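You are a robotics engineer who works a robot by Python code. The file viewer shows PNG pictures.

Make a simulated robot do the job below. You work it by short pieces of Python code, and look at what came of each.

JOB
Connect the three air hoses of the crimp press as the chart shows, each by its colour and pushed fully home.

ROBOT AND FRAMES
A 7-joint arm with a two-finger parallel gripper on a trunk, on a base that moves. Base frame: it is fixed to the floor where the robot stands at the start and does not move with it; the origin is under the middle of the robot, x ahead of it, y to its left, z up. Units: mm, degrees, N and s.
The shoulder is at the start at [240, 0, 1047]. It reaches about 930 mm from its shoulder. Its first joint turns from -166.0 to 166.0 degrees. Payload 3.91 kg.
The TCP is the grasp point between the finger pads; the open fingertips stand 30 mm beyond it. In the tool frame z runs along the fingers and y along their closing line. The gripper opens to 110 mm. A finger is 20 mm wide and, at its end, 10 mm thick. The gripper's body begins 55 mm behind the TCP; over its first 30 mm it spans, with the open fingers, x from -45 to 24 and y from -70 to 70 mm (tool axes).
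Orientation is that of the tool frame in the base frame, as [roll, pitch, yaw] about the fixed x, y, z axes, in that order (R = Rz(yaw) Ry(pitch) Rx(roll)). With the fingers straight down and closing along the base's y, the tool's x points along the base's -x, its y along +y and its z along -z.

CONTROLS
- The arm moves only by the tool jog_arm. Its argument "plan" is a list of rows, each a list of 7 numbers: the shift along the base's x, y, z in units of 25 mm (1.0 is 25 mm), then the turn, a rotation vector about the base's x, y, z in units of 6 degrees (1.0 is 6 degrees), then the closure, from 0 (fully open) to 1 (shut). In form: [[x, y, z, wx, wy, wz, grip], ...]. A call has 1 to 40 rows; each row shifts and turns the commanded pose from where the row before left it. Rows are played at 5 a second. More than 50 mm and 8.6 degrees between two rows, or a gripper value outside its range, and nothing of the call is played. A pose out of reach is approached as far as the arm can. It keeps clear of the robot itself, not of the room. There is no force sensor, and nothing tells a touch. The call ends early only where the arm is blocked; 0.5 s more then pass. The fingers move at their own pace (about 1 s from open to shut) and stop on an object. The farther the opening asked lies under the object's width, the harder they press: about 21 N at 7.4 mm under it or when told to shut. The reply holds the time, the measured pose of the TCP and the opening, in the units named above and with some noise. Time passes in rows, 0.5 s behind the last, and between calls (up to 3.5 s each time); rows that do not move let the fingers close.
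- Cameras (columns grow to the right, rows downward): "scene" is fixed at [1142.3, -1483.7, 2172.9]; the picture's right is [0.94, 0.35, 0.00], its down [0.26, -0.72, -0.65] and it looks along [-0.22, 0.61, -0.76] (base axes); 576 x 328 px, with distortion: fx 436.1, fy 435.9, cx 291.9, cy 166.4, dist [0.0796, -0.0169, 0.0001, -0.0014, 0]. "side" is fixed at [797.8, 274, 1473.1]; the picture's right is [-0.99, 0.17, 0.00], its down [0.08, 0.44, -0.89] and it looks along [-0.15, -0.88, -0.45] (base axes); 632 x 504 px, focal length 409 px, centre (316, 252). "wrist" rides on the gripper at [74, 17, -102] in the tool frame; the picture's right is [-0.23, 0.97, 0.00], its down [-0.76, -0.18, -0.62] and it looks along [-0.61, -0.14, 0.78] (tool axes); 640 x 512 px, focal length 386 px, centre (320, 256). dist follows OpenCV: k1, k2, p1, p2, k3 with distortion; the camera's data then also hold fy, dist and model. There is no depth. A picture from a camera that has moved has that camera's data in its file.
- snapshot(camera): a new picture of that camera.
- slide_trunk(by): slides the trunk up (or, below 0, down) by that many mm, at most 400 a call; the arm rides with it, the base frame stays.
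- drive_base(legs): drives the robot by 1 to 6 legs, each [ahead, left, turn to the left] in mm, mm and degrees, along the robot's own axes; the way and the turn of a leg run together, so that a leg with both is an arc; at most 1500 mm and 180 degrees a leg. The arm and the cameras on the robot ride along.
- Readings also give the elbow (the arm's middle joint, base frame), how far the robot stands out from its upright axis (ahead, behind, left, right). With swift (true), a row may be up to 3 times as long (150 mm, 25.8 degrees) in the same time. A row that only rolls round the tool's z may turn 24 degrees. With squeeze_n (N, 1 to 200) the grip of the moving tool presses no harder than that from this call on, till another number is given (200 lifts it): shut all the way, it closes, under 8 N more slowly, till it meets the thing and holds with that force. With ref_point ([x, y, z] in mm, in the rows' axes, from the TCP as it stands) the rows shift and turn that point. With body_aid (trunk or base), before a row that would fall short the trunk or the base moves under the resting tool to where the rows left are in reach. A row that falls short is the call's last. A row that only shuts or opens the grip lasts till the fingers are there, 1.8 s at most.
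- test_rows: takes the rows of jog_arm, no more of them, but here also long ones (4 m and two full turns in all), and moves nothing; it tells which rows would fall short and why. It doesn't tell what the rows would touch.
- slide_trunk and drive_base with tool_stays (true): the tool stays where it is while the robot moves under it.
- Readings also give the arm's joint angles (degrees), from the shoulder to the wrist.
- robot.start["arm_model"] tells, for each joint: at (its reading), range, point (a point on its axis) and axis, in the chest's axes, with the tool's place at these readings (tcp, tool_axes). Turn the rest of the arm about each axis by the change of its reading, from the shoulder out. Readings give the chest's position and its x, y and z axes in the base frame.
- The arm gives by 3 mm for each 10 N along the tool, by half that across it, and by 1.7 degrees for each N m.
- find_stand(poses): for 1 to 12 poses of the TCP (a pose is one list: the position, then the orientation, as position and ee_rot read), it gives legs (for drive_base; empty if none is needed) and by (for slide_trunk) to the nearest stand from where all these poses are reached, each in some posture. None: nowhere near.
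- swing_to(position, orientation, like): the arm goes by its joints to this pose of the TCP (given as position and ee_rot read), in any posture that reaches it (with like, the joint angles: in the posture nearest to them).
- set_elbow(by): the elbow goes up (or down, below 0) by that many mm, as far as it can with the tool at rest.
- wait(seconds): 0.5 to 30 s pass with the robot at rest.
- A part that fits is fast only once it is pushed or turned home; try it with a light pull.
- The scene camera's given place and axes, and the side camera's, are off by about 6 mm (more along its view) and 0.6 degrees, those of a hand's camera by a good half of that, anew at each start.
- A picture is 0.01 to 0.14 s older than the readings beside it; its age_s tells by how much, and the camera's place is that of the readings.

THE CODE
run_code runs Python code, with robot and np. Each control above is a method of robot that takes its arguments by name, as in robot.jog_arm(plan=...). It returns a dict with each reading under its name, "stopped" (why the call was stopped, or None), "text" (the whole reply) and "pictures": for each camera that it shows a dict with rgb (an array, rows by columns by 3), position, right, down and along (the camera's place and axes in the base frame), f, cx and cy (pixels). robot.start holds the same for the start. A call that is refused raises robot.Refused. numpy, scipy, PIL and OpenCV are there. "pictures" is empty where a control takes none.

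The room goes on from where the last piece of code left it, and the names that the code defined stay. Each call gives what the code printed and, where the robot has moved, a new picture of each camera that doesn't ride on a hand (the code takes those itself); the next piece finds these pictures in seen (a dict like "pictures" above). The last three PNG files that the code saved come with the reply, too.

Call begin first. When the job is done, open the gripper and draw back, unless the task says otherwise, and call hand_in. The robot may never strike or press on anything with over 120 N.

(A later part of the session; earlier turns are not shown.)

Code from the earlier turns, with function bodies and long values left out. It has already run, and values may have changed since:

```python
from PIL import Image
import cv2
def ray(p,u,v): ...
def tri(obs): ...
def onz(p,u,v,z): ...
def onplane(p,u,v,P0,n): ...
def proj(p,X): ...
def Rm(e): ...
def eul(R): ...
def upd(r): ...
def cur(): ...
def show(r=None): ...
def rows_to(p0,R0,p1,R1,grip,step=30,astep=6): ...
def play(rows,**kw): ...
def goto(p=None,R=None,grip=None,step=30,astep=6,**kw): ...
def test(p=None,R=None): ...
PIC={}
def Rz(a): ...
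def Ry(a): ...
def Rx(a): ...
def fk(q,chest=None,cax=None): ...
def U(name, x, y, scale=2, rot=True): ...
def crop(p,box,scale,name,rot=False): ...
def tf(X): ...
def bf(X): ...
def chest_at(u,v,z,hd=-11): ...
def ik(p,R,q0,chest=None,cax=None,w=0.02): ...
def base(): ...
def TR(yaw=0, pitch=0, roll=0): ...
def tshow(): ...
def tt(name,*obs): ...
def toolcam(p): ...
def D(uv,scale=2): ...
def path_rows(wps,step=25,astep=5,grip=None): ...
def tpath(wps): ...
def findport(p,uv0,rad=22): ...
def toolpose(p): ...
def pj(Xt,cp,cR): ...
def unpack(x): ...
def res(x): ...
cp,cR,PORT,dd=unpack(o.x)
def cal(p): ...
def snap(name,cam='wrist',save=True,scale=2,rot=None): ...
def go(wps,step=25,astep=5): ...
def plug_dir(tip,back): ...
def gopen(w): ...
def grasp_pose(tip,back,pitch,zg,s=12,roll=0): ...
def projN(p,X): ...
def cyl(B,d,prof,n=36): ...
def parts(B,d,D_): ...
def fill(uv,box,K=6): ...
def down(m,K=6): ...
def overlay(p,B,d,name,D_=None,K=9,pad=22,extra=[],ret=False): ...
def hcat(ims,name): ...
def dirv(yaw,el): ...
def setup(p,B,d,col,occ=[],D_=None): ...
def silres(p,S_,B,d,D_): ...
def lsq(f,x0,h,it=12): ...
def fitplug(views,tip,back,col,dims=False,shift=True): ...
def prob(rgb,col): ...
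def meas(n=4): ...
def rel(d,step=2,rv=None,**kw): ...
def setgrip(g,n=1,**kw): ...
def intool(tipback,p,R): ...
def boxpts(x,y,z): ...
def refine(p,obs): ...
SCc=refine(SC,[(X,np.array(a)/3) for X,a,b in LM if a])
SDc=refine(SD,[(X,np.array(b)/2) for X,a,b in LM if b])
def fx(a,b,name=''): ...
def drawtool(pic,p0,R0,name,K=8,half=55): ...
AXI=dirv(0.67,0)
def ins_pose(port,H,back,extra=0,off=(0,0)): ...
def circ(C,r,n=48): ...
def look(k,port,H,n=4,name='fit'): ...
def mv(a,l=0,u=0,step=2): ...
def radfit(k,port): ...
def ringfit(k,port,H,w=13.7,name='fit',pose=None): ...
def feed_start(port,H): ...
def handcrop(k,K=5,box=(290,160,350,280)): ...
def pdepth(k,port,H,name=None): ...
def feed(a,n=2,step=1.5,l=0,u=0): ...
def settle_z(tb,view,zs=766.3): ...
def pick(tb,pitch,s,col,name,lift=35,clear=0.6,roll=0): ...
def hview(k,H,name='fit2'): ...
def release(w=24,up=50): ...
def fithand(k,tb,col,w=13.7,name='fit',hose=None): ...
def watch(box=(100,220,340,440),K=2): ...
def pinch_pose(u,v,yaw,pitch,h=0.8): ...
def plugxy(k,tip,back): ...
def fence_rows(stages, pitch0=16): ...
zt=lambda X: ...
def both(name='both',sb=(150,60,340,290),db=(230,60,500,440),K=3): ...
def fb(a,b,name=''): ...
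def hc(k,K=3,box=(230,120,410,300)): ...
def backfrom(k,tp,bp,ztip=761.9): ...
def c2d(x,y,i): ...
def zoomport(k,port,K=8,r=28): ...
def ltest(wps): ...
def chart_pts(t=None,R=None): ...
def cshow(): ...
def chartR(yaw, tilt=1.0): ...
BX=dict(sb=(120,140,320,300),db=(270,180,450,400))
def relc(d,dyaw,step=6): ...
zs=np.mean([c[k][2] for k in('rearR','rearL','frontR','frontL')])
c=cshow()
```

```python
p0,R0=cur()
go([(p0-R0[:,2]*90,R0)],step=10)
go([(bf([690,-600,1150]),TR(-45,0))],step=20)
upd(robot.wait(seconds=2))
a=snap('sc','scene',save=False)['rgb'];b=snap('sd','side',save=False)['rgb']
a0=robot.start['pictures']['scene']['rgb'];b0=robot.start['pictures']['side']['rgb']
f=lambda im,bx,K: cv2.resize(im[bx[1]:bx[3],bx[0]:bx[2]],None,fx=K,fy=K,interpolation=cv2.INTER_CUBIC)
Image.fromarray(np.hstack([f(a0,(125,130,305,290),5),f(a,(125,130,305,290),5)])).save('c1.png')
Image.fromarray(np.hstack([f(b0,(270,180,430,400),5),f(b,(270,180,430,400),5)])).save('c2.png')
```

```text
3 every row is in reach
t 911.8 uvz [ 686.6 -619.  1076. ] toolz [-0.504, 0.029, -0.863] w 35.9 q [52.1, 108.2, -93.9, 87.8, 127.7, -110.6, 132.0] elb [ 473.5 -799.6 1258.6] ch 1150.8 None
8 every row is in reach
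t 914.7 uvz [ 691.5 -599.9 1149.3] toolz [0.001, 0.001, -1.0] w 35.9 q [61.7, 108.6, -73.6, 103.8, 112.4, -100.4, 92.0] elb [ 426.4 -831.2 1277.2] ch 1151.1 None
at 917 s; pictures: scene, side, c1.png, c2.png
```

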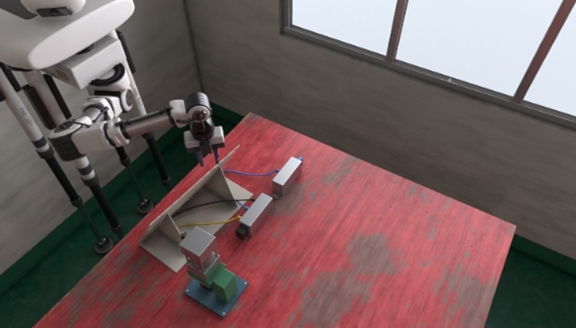

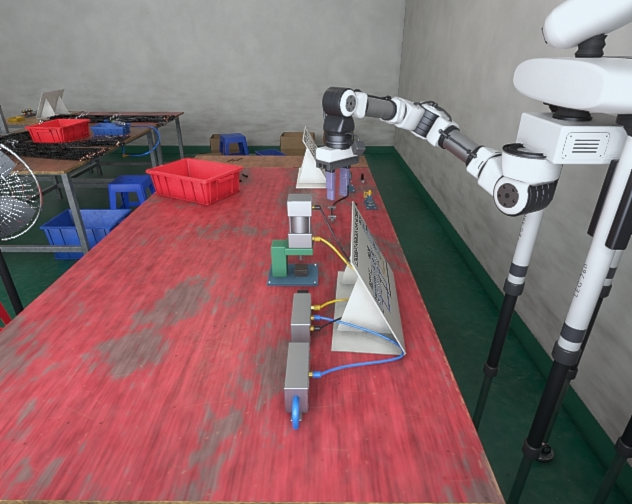

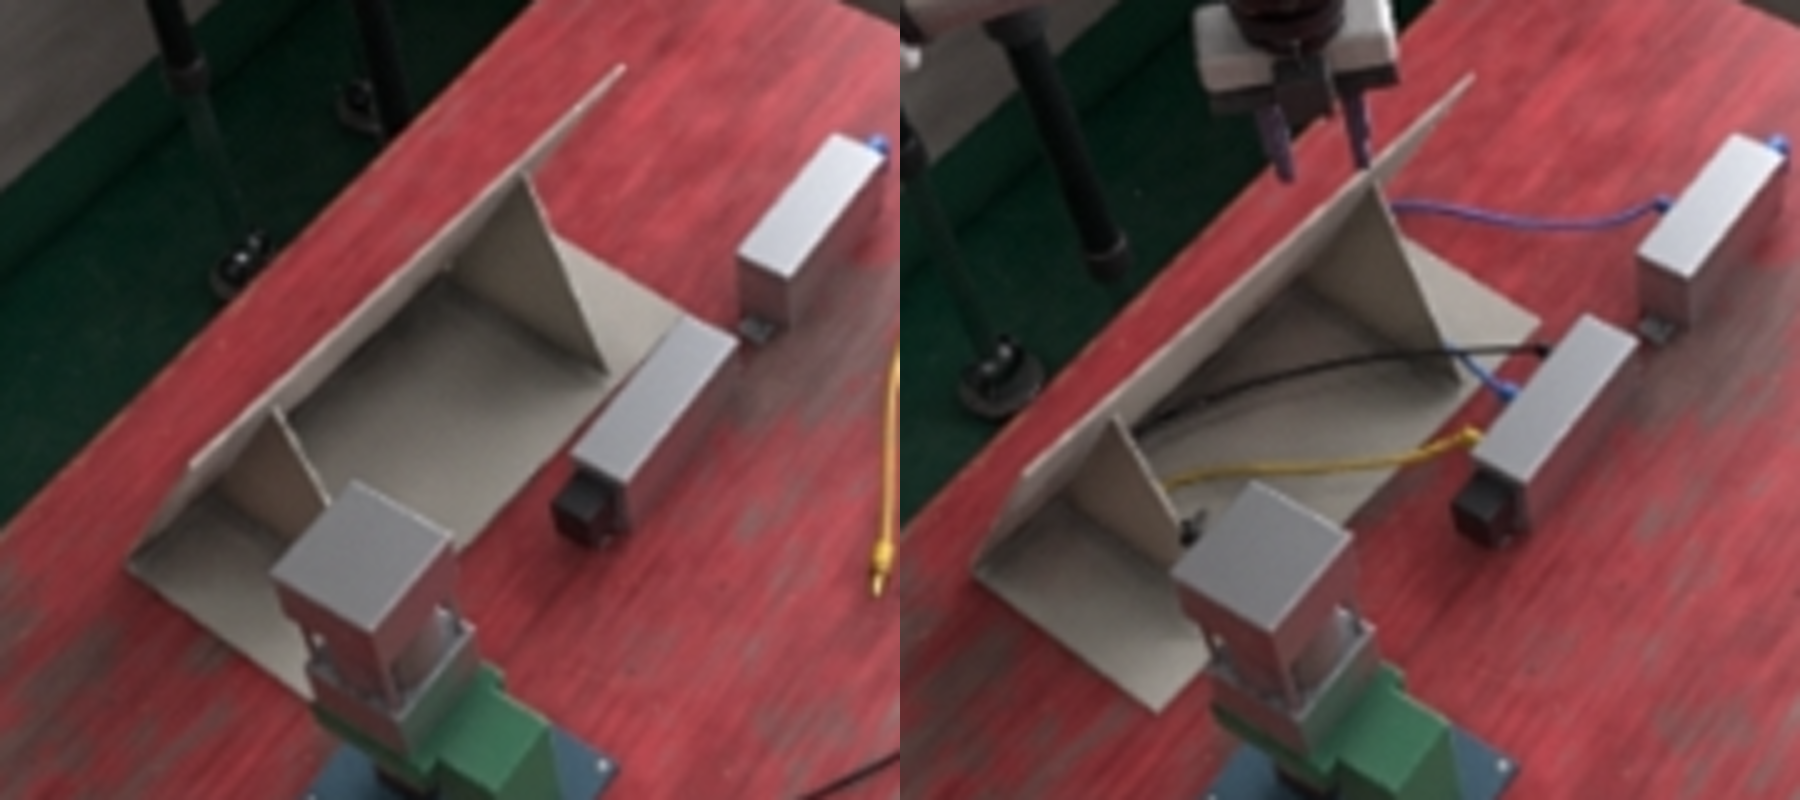

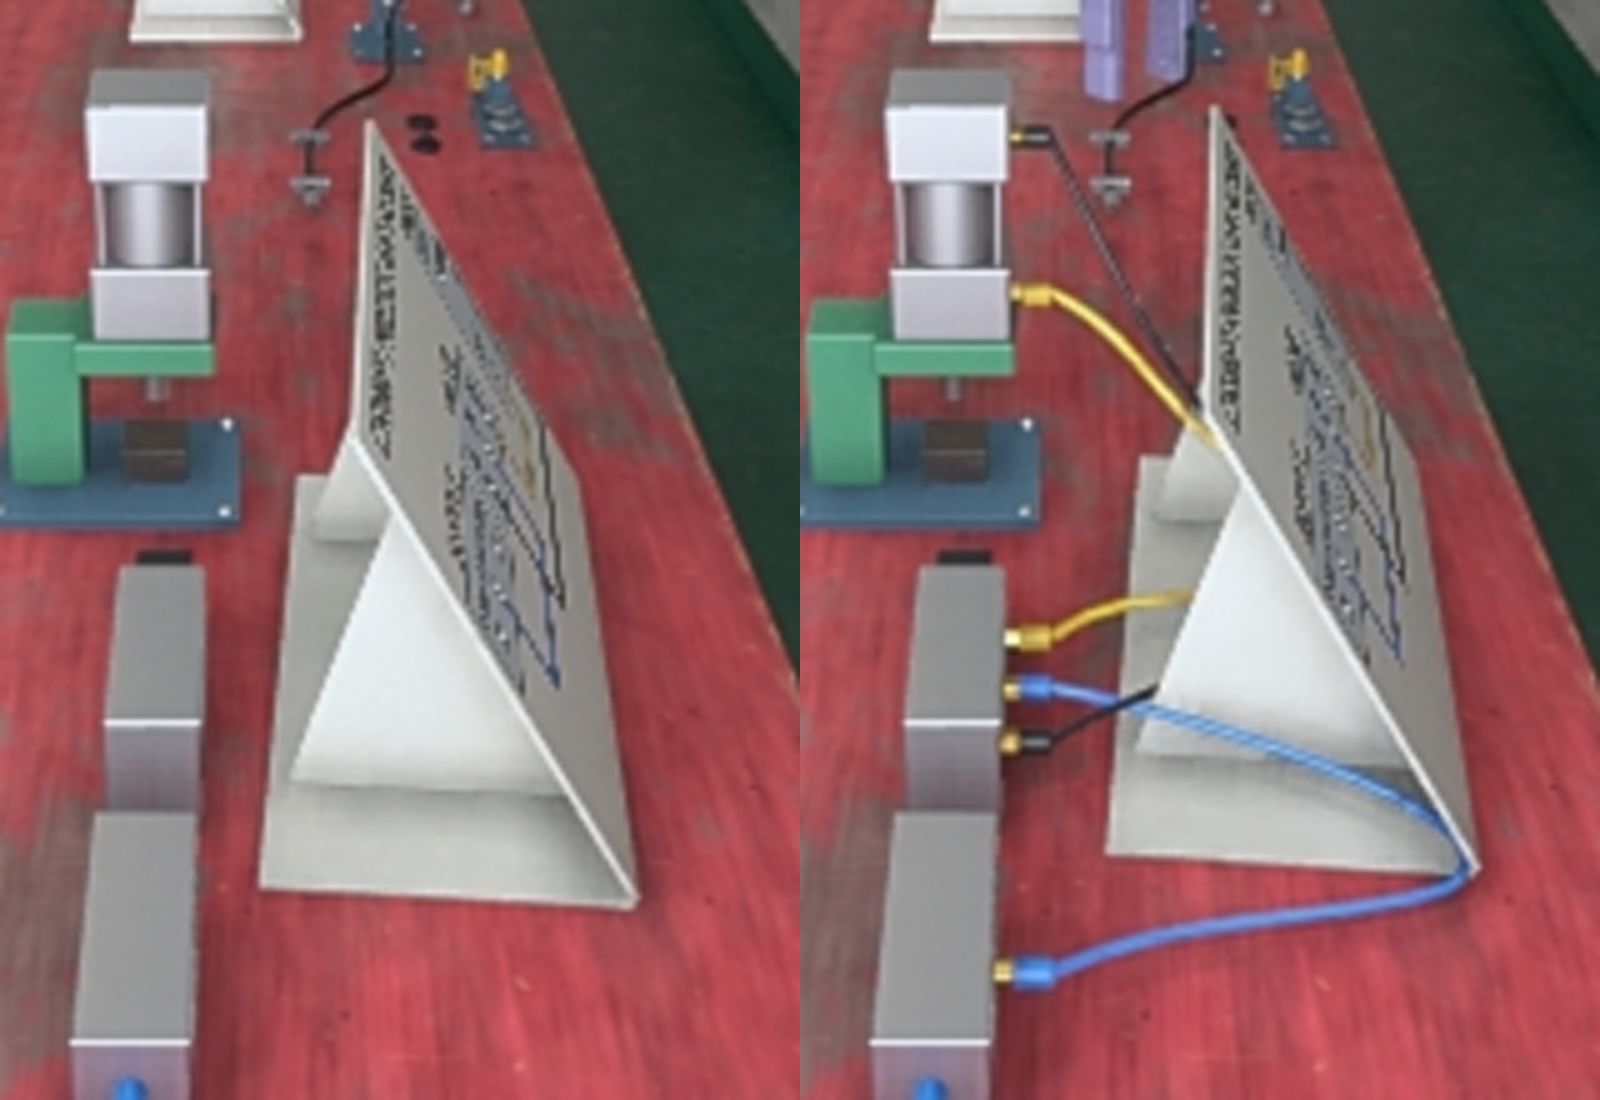

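```python
def sd_(x,y): return tf(onz(SDc,270+x/5,180+y/5,762))
def sc_(x,y): return tf(onz(SCc,125+x/5,130+y/5,762))
for nm,f_,p,q in [('frontR',sc_,(127,570),(74,574)),('rearL',sd_,(260,885),(306,853)),('frontL',sd_,(637,905),(678,872)),('rearR',sd_,(297,477),(340,458))]:
    A_,B_=f_(*p),f_(*q);print(nm,A_,B_,B_-A_,round(float(np.linalg.norm(B_-A_)),1))
upd(robot.wait(seconds=15))
b2=snap('sd','side',save=False)['rgb']
dif=cv2.absdiff(cv2.GaussianBlur(b2,(0,0),0.8),cv2.GaussianBlur(b,(0,0),0.8))
Image.fromarray(np.hstack([f(b2,(270,180,430,400),4),np.clip(f(dif,(270,180,430,400),4).astype(int)*4,0,255).astype(np.uint8)])).save('c2.png')
```

```text
frontR [ 515.7 -803.3  762. ] [ 485.8 -825.6  762. ] [-29.9 -22.3  -0. ] 37.3
rearL [ 728.  -391.6  762. ] [ 704.  -416.5  762. ] [-24.  -24.9   0. ] 34.6
frontL [ 538.1 -378.9  762. ] [ 512.9 -404.   762. ] [-25.2 -25.1   0. ] 35.5
rearR [ 702.3 -810.1  762. ] [ 671.5 -837.4  762. ] [-30.7 -27.2   0. ] 41.1
at 932 s; pictures: scene, side, c2.png
```

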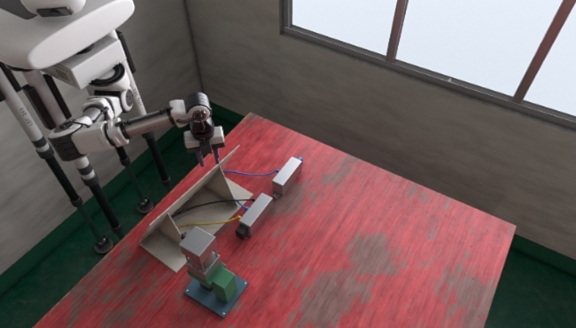

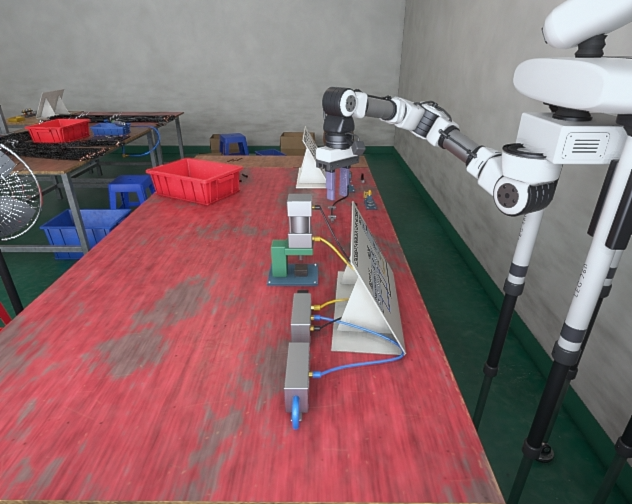

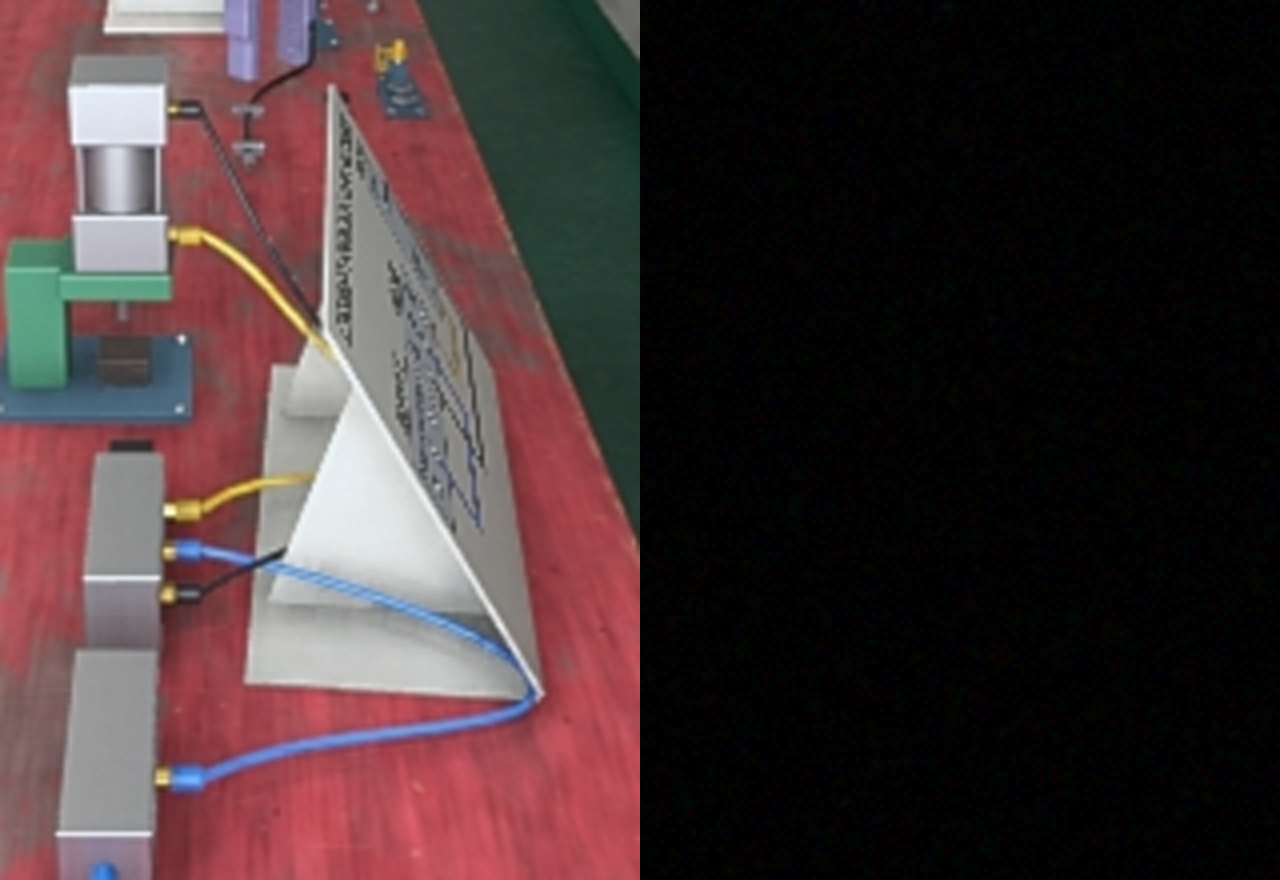

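```python
setgrip(gopen(4))
def zp(k,q,K=10):
    p=PIC[k];uv=projN(p,bf(PORT[q]-AXI*10)[None])[0];x0,y0=(uv-[26,18]).astype(int)
    im=np.pad(p['rgb'],((60,60),(60,60),(0,0)))[y0+60:y0+96,x0+60:x0+112]
    im=np.ascontiguousarray(np.rot90(cv2.resize(im,None,fx=K,fy=K,interpolation=cv2.INTER_CUBIC),2));cv2.putText(im,q,(8,30),0,1,(255,255,255),2);return im
out={}
go([(bf([770,-640,1150]),TR(45,0)),(bf([772,-800,1150]),TR(90.7,0)),(bf([772,-800,1100]),TR(90.7,0))],step=25,astep=7);meas(2);snap('f1')
out['DOWN']=zp('f1','DOWN');out['UP']=zp('f1','UP')
go([(bf([772,-800,1140]),TR(90.7,0)),(bf([768,-520,1100]),TR(90.7,0)),(bf([768,-510,965]),TR(90.7,0))],step=25);meas(2);snap('f2')
for q in 'APB': out[q]=zp('f2',q)
go([(bf([765,-290,965]),TR(90.7,0))],step=25);meas(2);snap('f3',save=False);out['4']=zp('f3','4')
Image.fromarray(np.vstack([np.hstack([out[q] for q in('DOWN','UP','4')]),np.hstack([out[q] for q in 'APB'])])).save('zz.png')
```

```text
20 every row is in reach
t 937.2 uvz [ 769.2 -799.2 1102.4] toolz [0.002, 0.002, -1.0] w 4.4 q [64.4, 100.6, -79.5, 77.4, 98.3, -102.3, -75.8] elb [ 421.1 -857.8 1221.8] ch 1152.2 None
12 every row is in reach
t 942.1 uvz [ 766.8 -511.3  962.8] toolz [-0.0, 0.002, -1.0] w 4.4 q [43.8, 93.5, -90.5, 96.2, 93.4, -89.0, -38.3] elb [ 521.9 -774.3 1171.8] ch 1150.8 None
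5 every row is in reach
t 944.9 uvz [ 765.3 -289.6  967.6] toolz [0.0, -0.002, -1.0] w 4.4 q [14.3, 92.1, -90.3, 81.5, 92.1, -90.1, -23.4] elb [ 593.3 -608.7 1170.2] ch 1157.6 None
at 945 s; pictures: scene, side, f1.png, f2.png, zz.png
```

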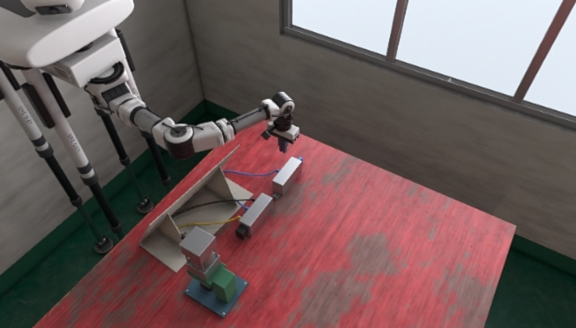

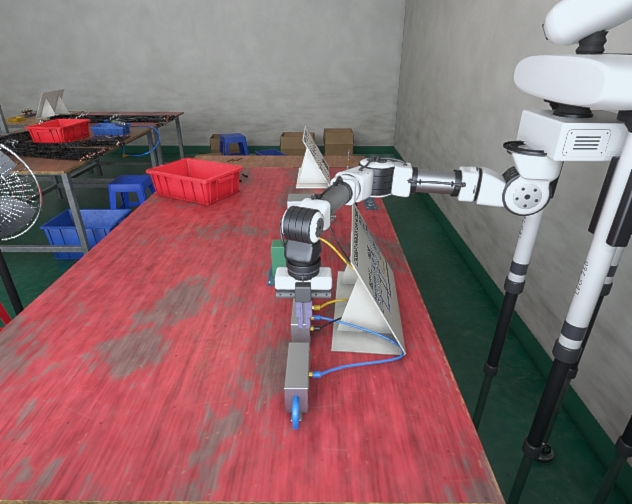

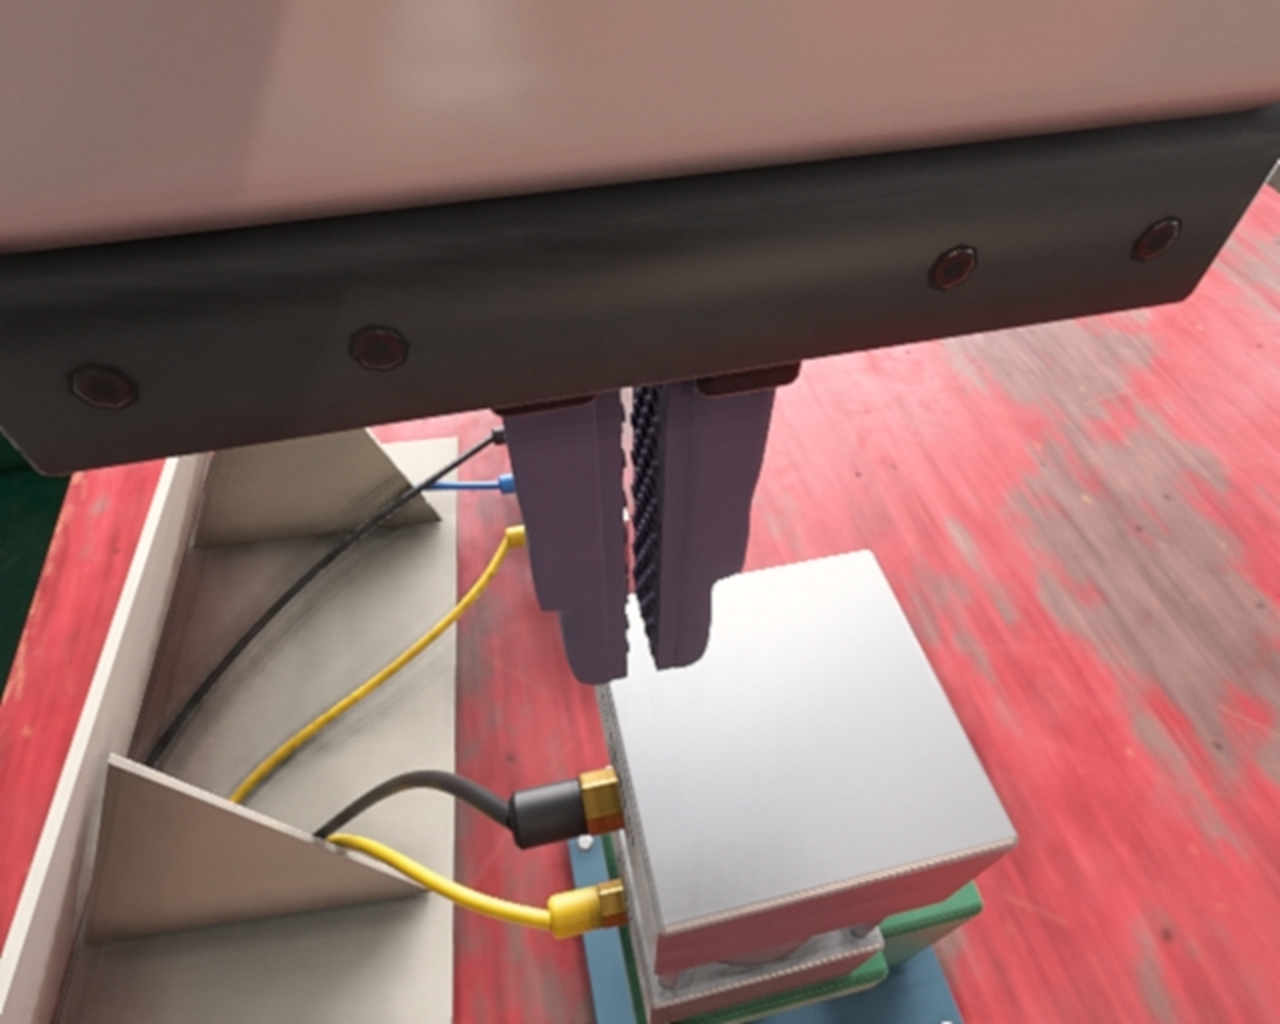

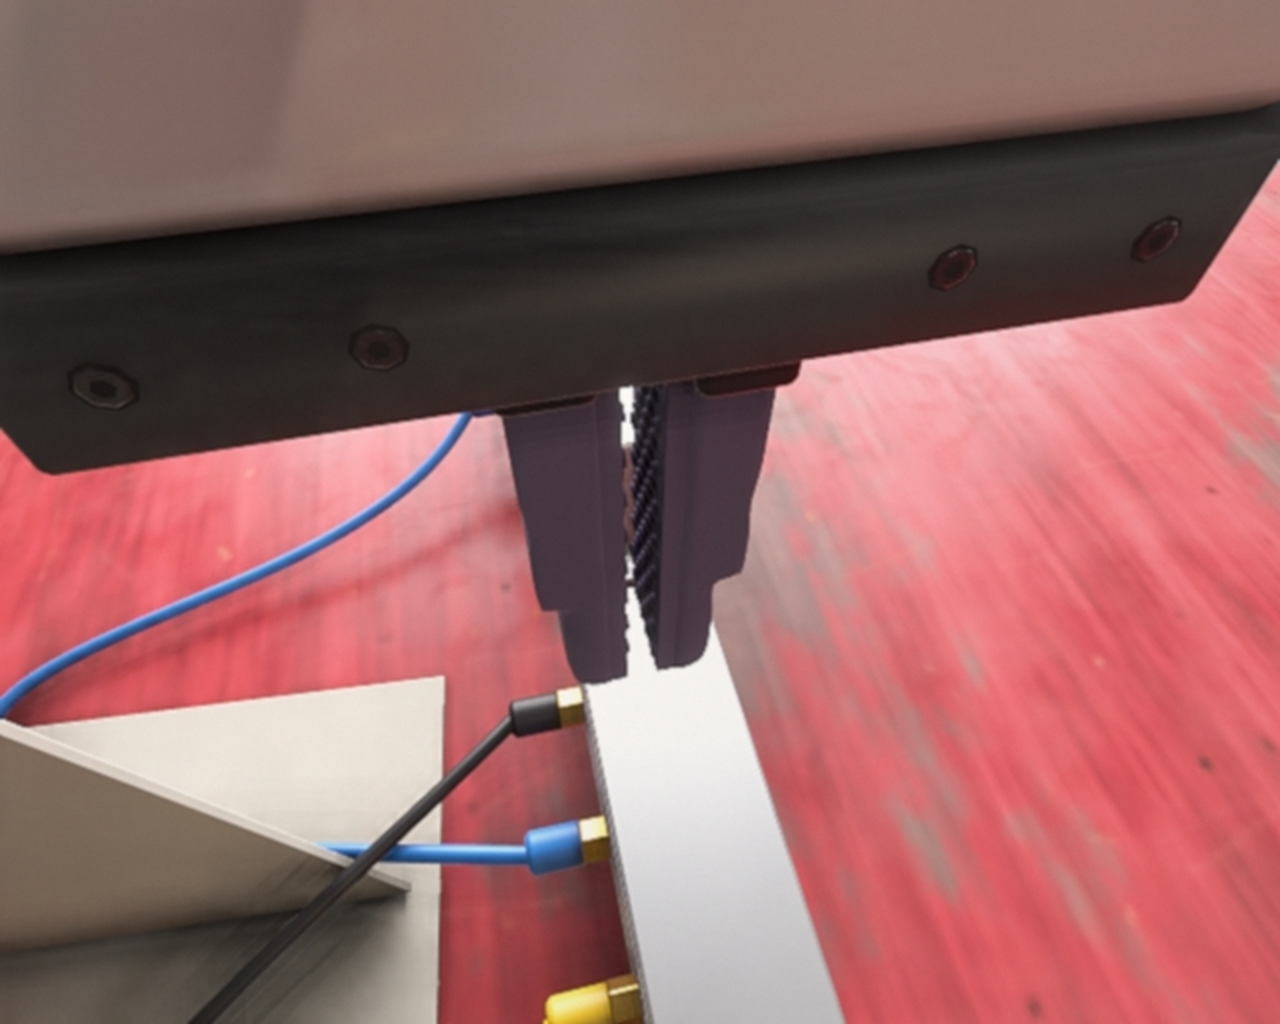

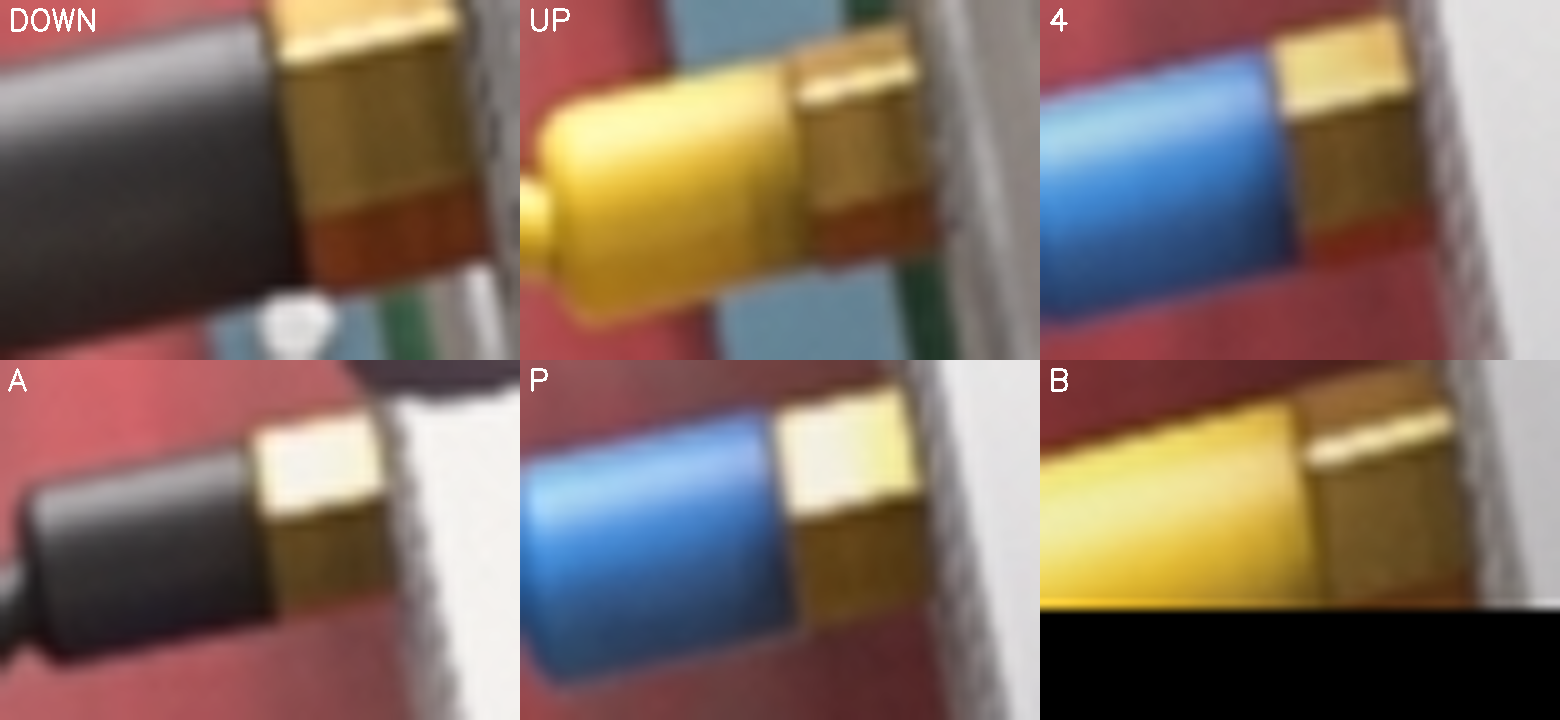

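```python
go([(bf([765,-300,1130]),TR(90.7,0)),(bf([650,-480,1200]),TR(30,0))],step=25,astep=7)
setgrip(0.0)
ok=go([(bf([470,-640,1190]),TR(0,8))],step=25,astep=6)
meas(2);snap('fin');snap('sc','scene',scale=2);snap('sd','side',scale=2)
```

```text
12 every row is in reach
t 949.0 uvz [ 647.3 -479.4 1198.1] toolz [0.003, 0.002, -1.0] w 4.4 q [49.1, 112.4, -67.0, 106.0, 118.7, -103.9, 35.3] elb [ 475.5 -776.4 1298.7] ch 1148.6 None
6 every row is in reach
t 953.0 uvz [ 472.7 -639.5 1192.2] toolz [0.143, -0.0, -0.99] w 109.3 q [95.6, 103.9, -44.2, 136.7, 127.9, -102.8, 52.7] elb [ 229.  -897.4 1260.1] ch 1150.5 None
at 953 s; pictures: scene, side, fin.png, sc.png, sd.png
```

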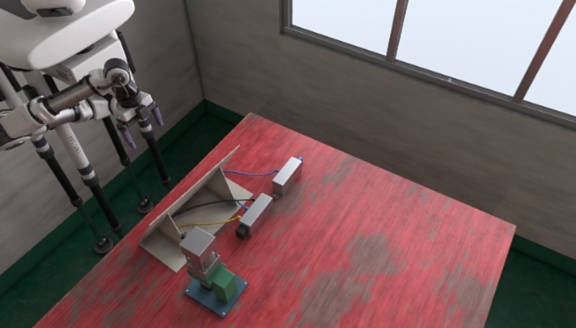

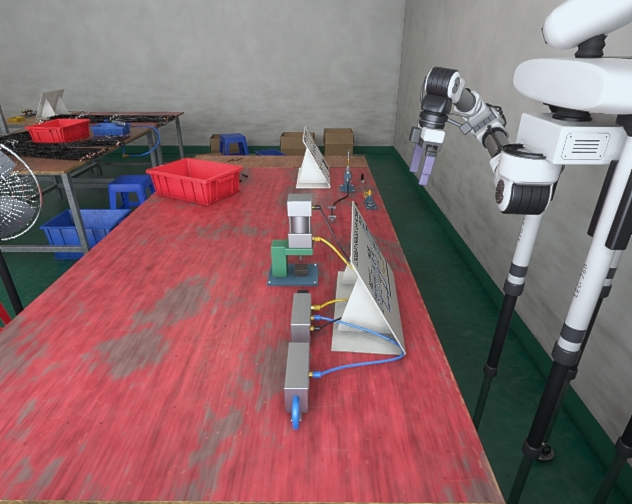

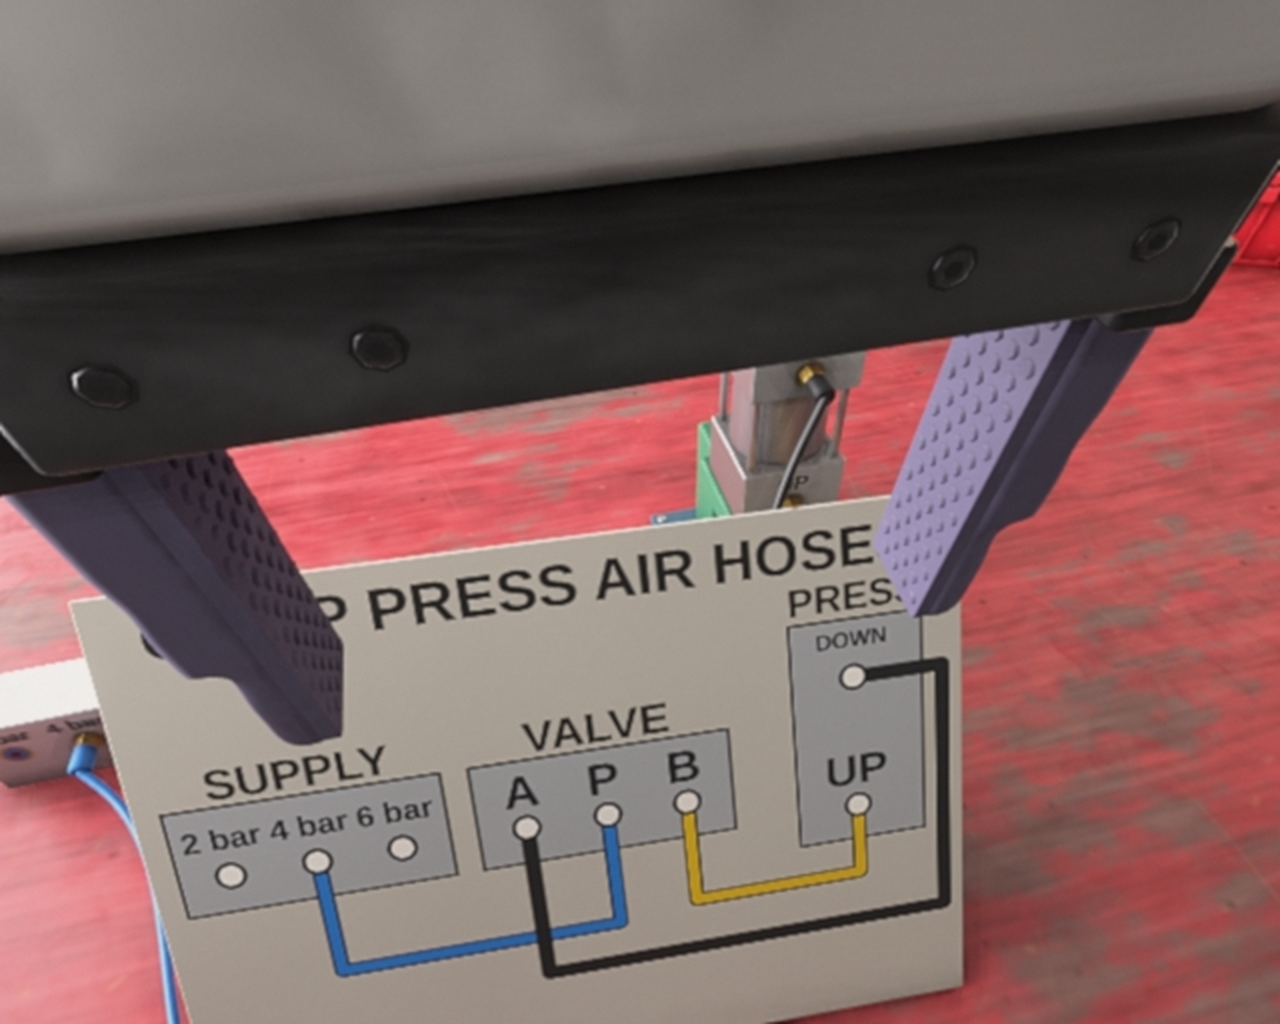

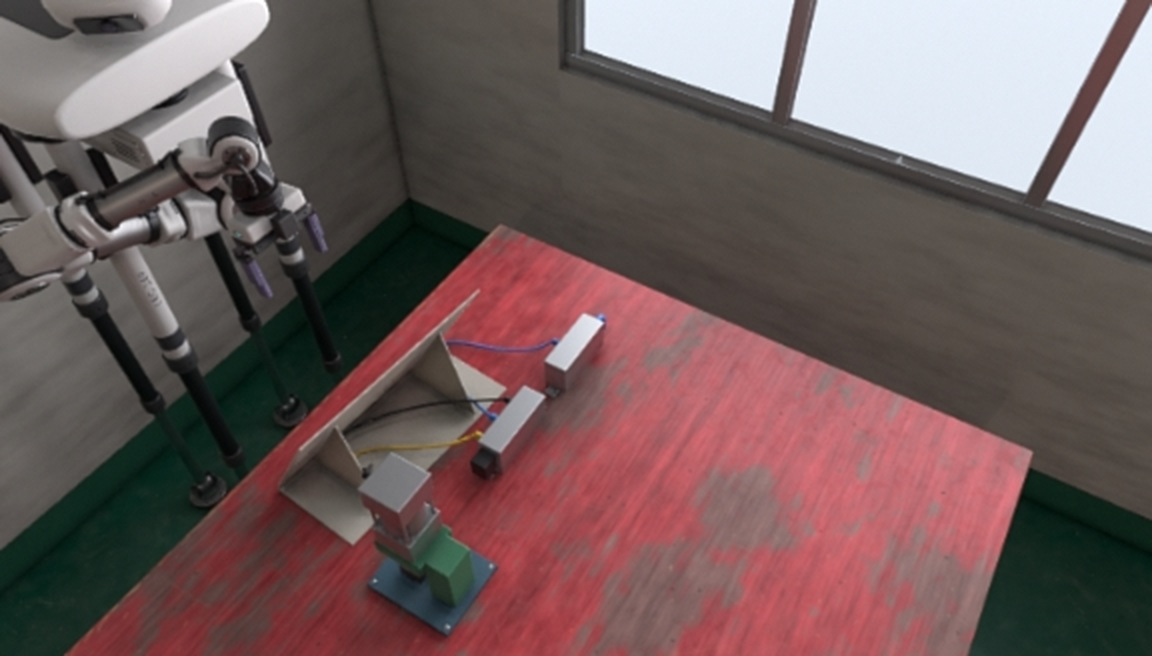

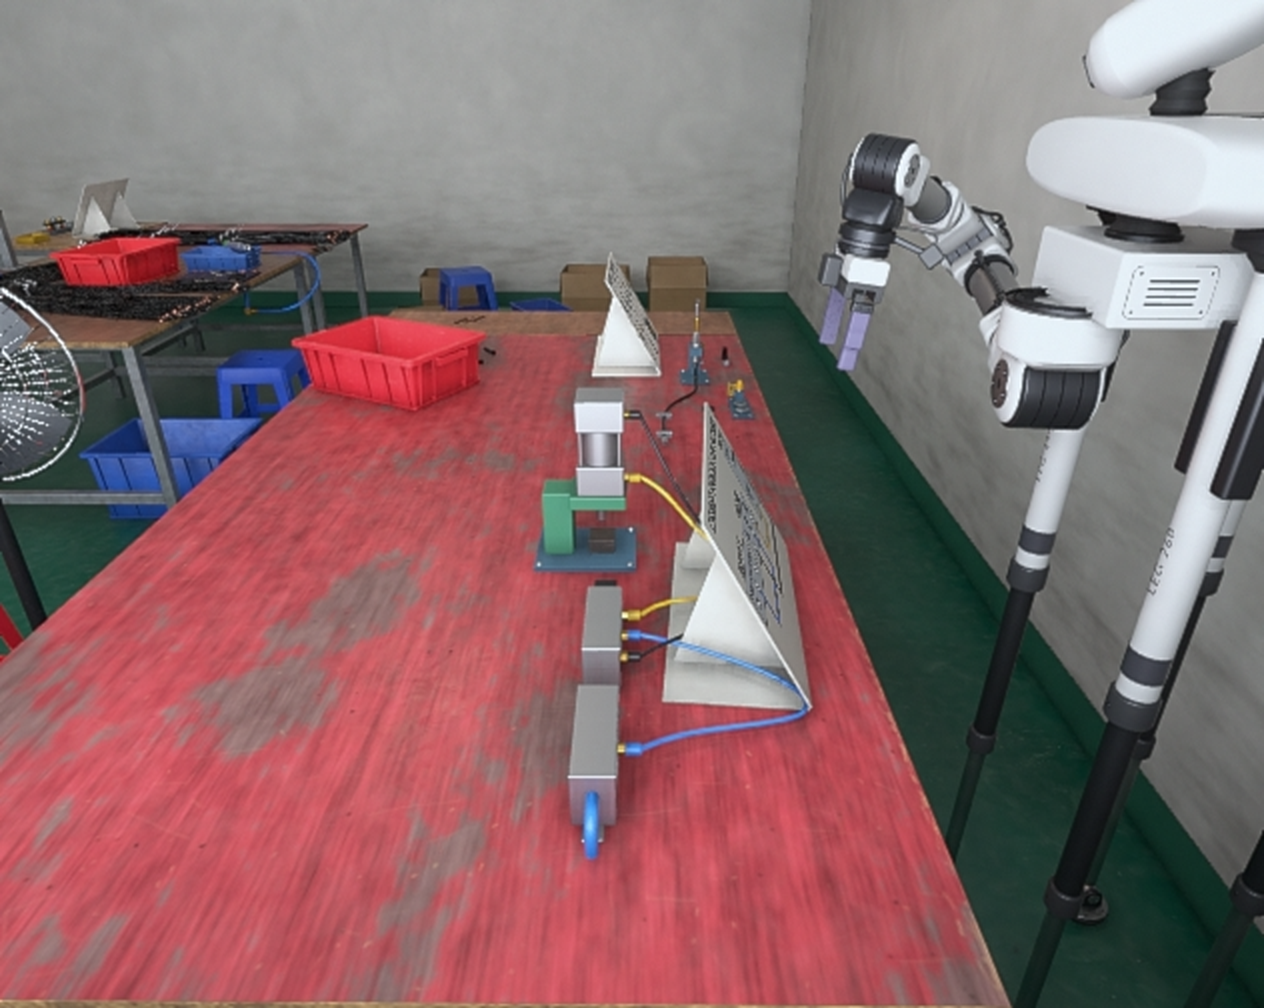

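Request:
hand_in()

```text
Handed in.
```

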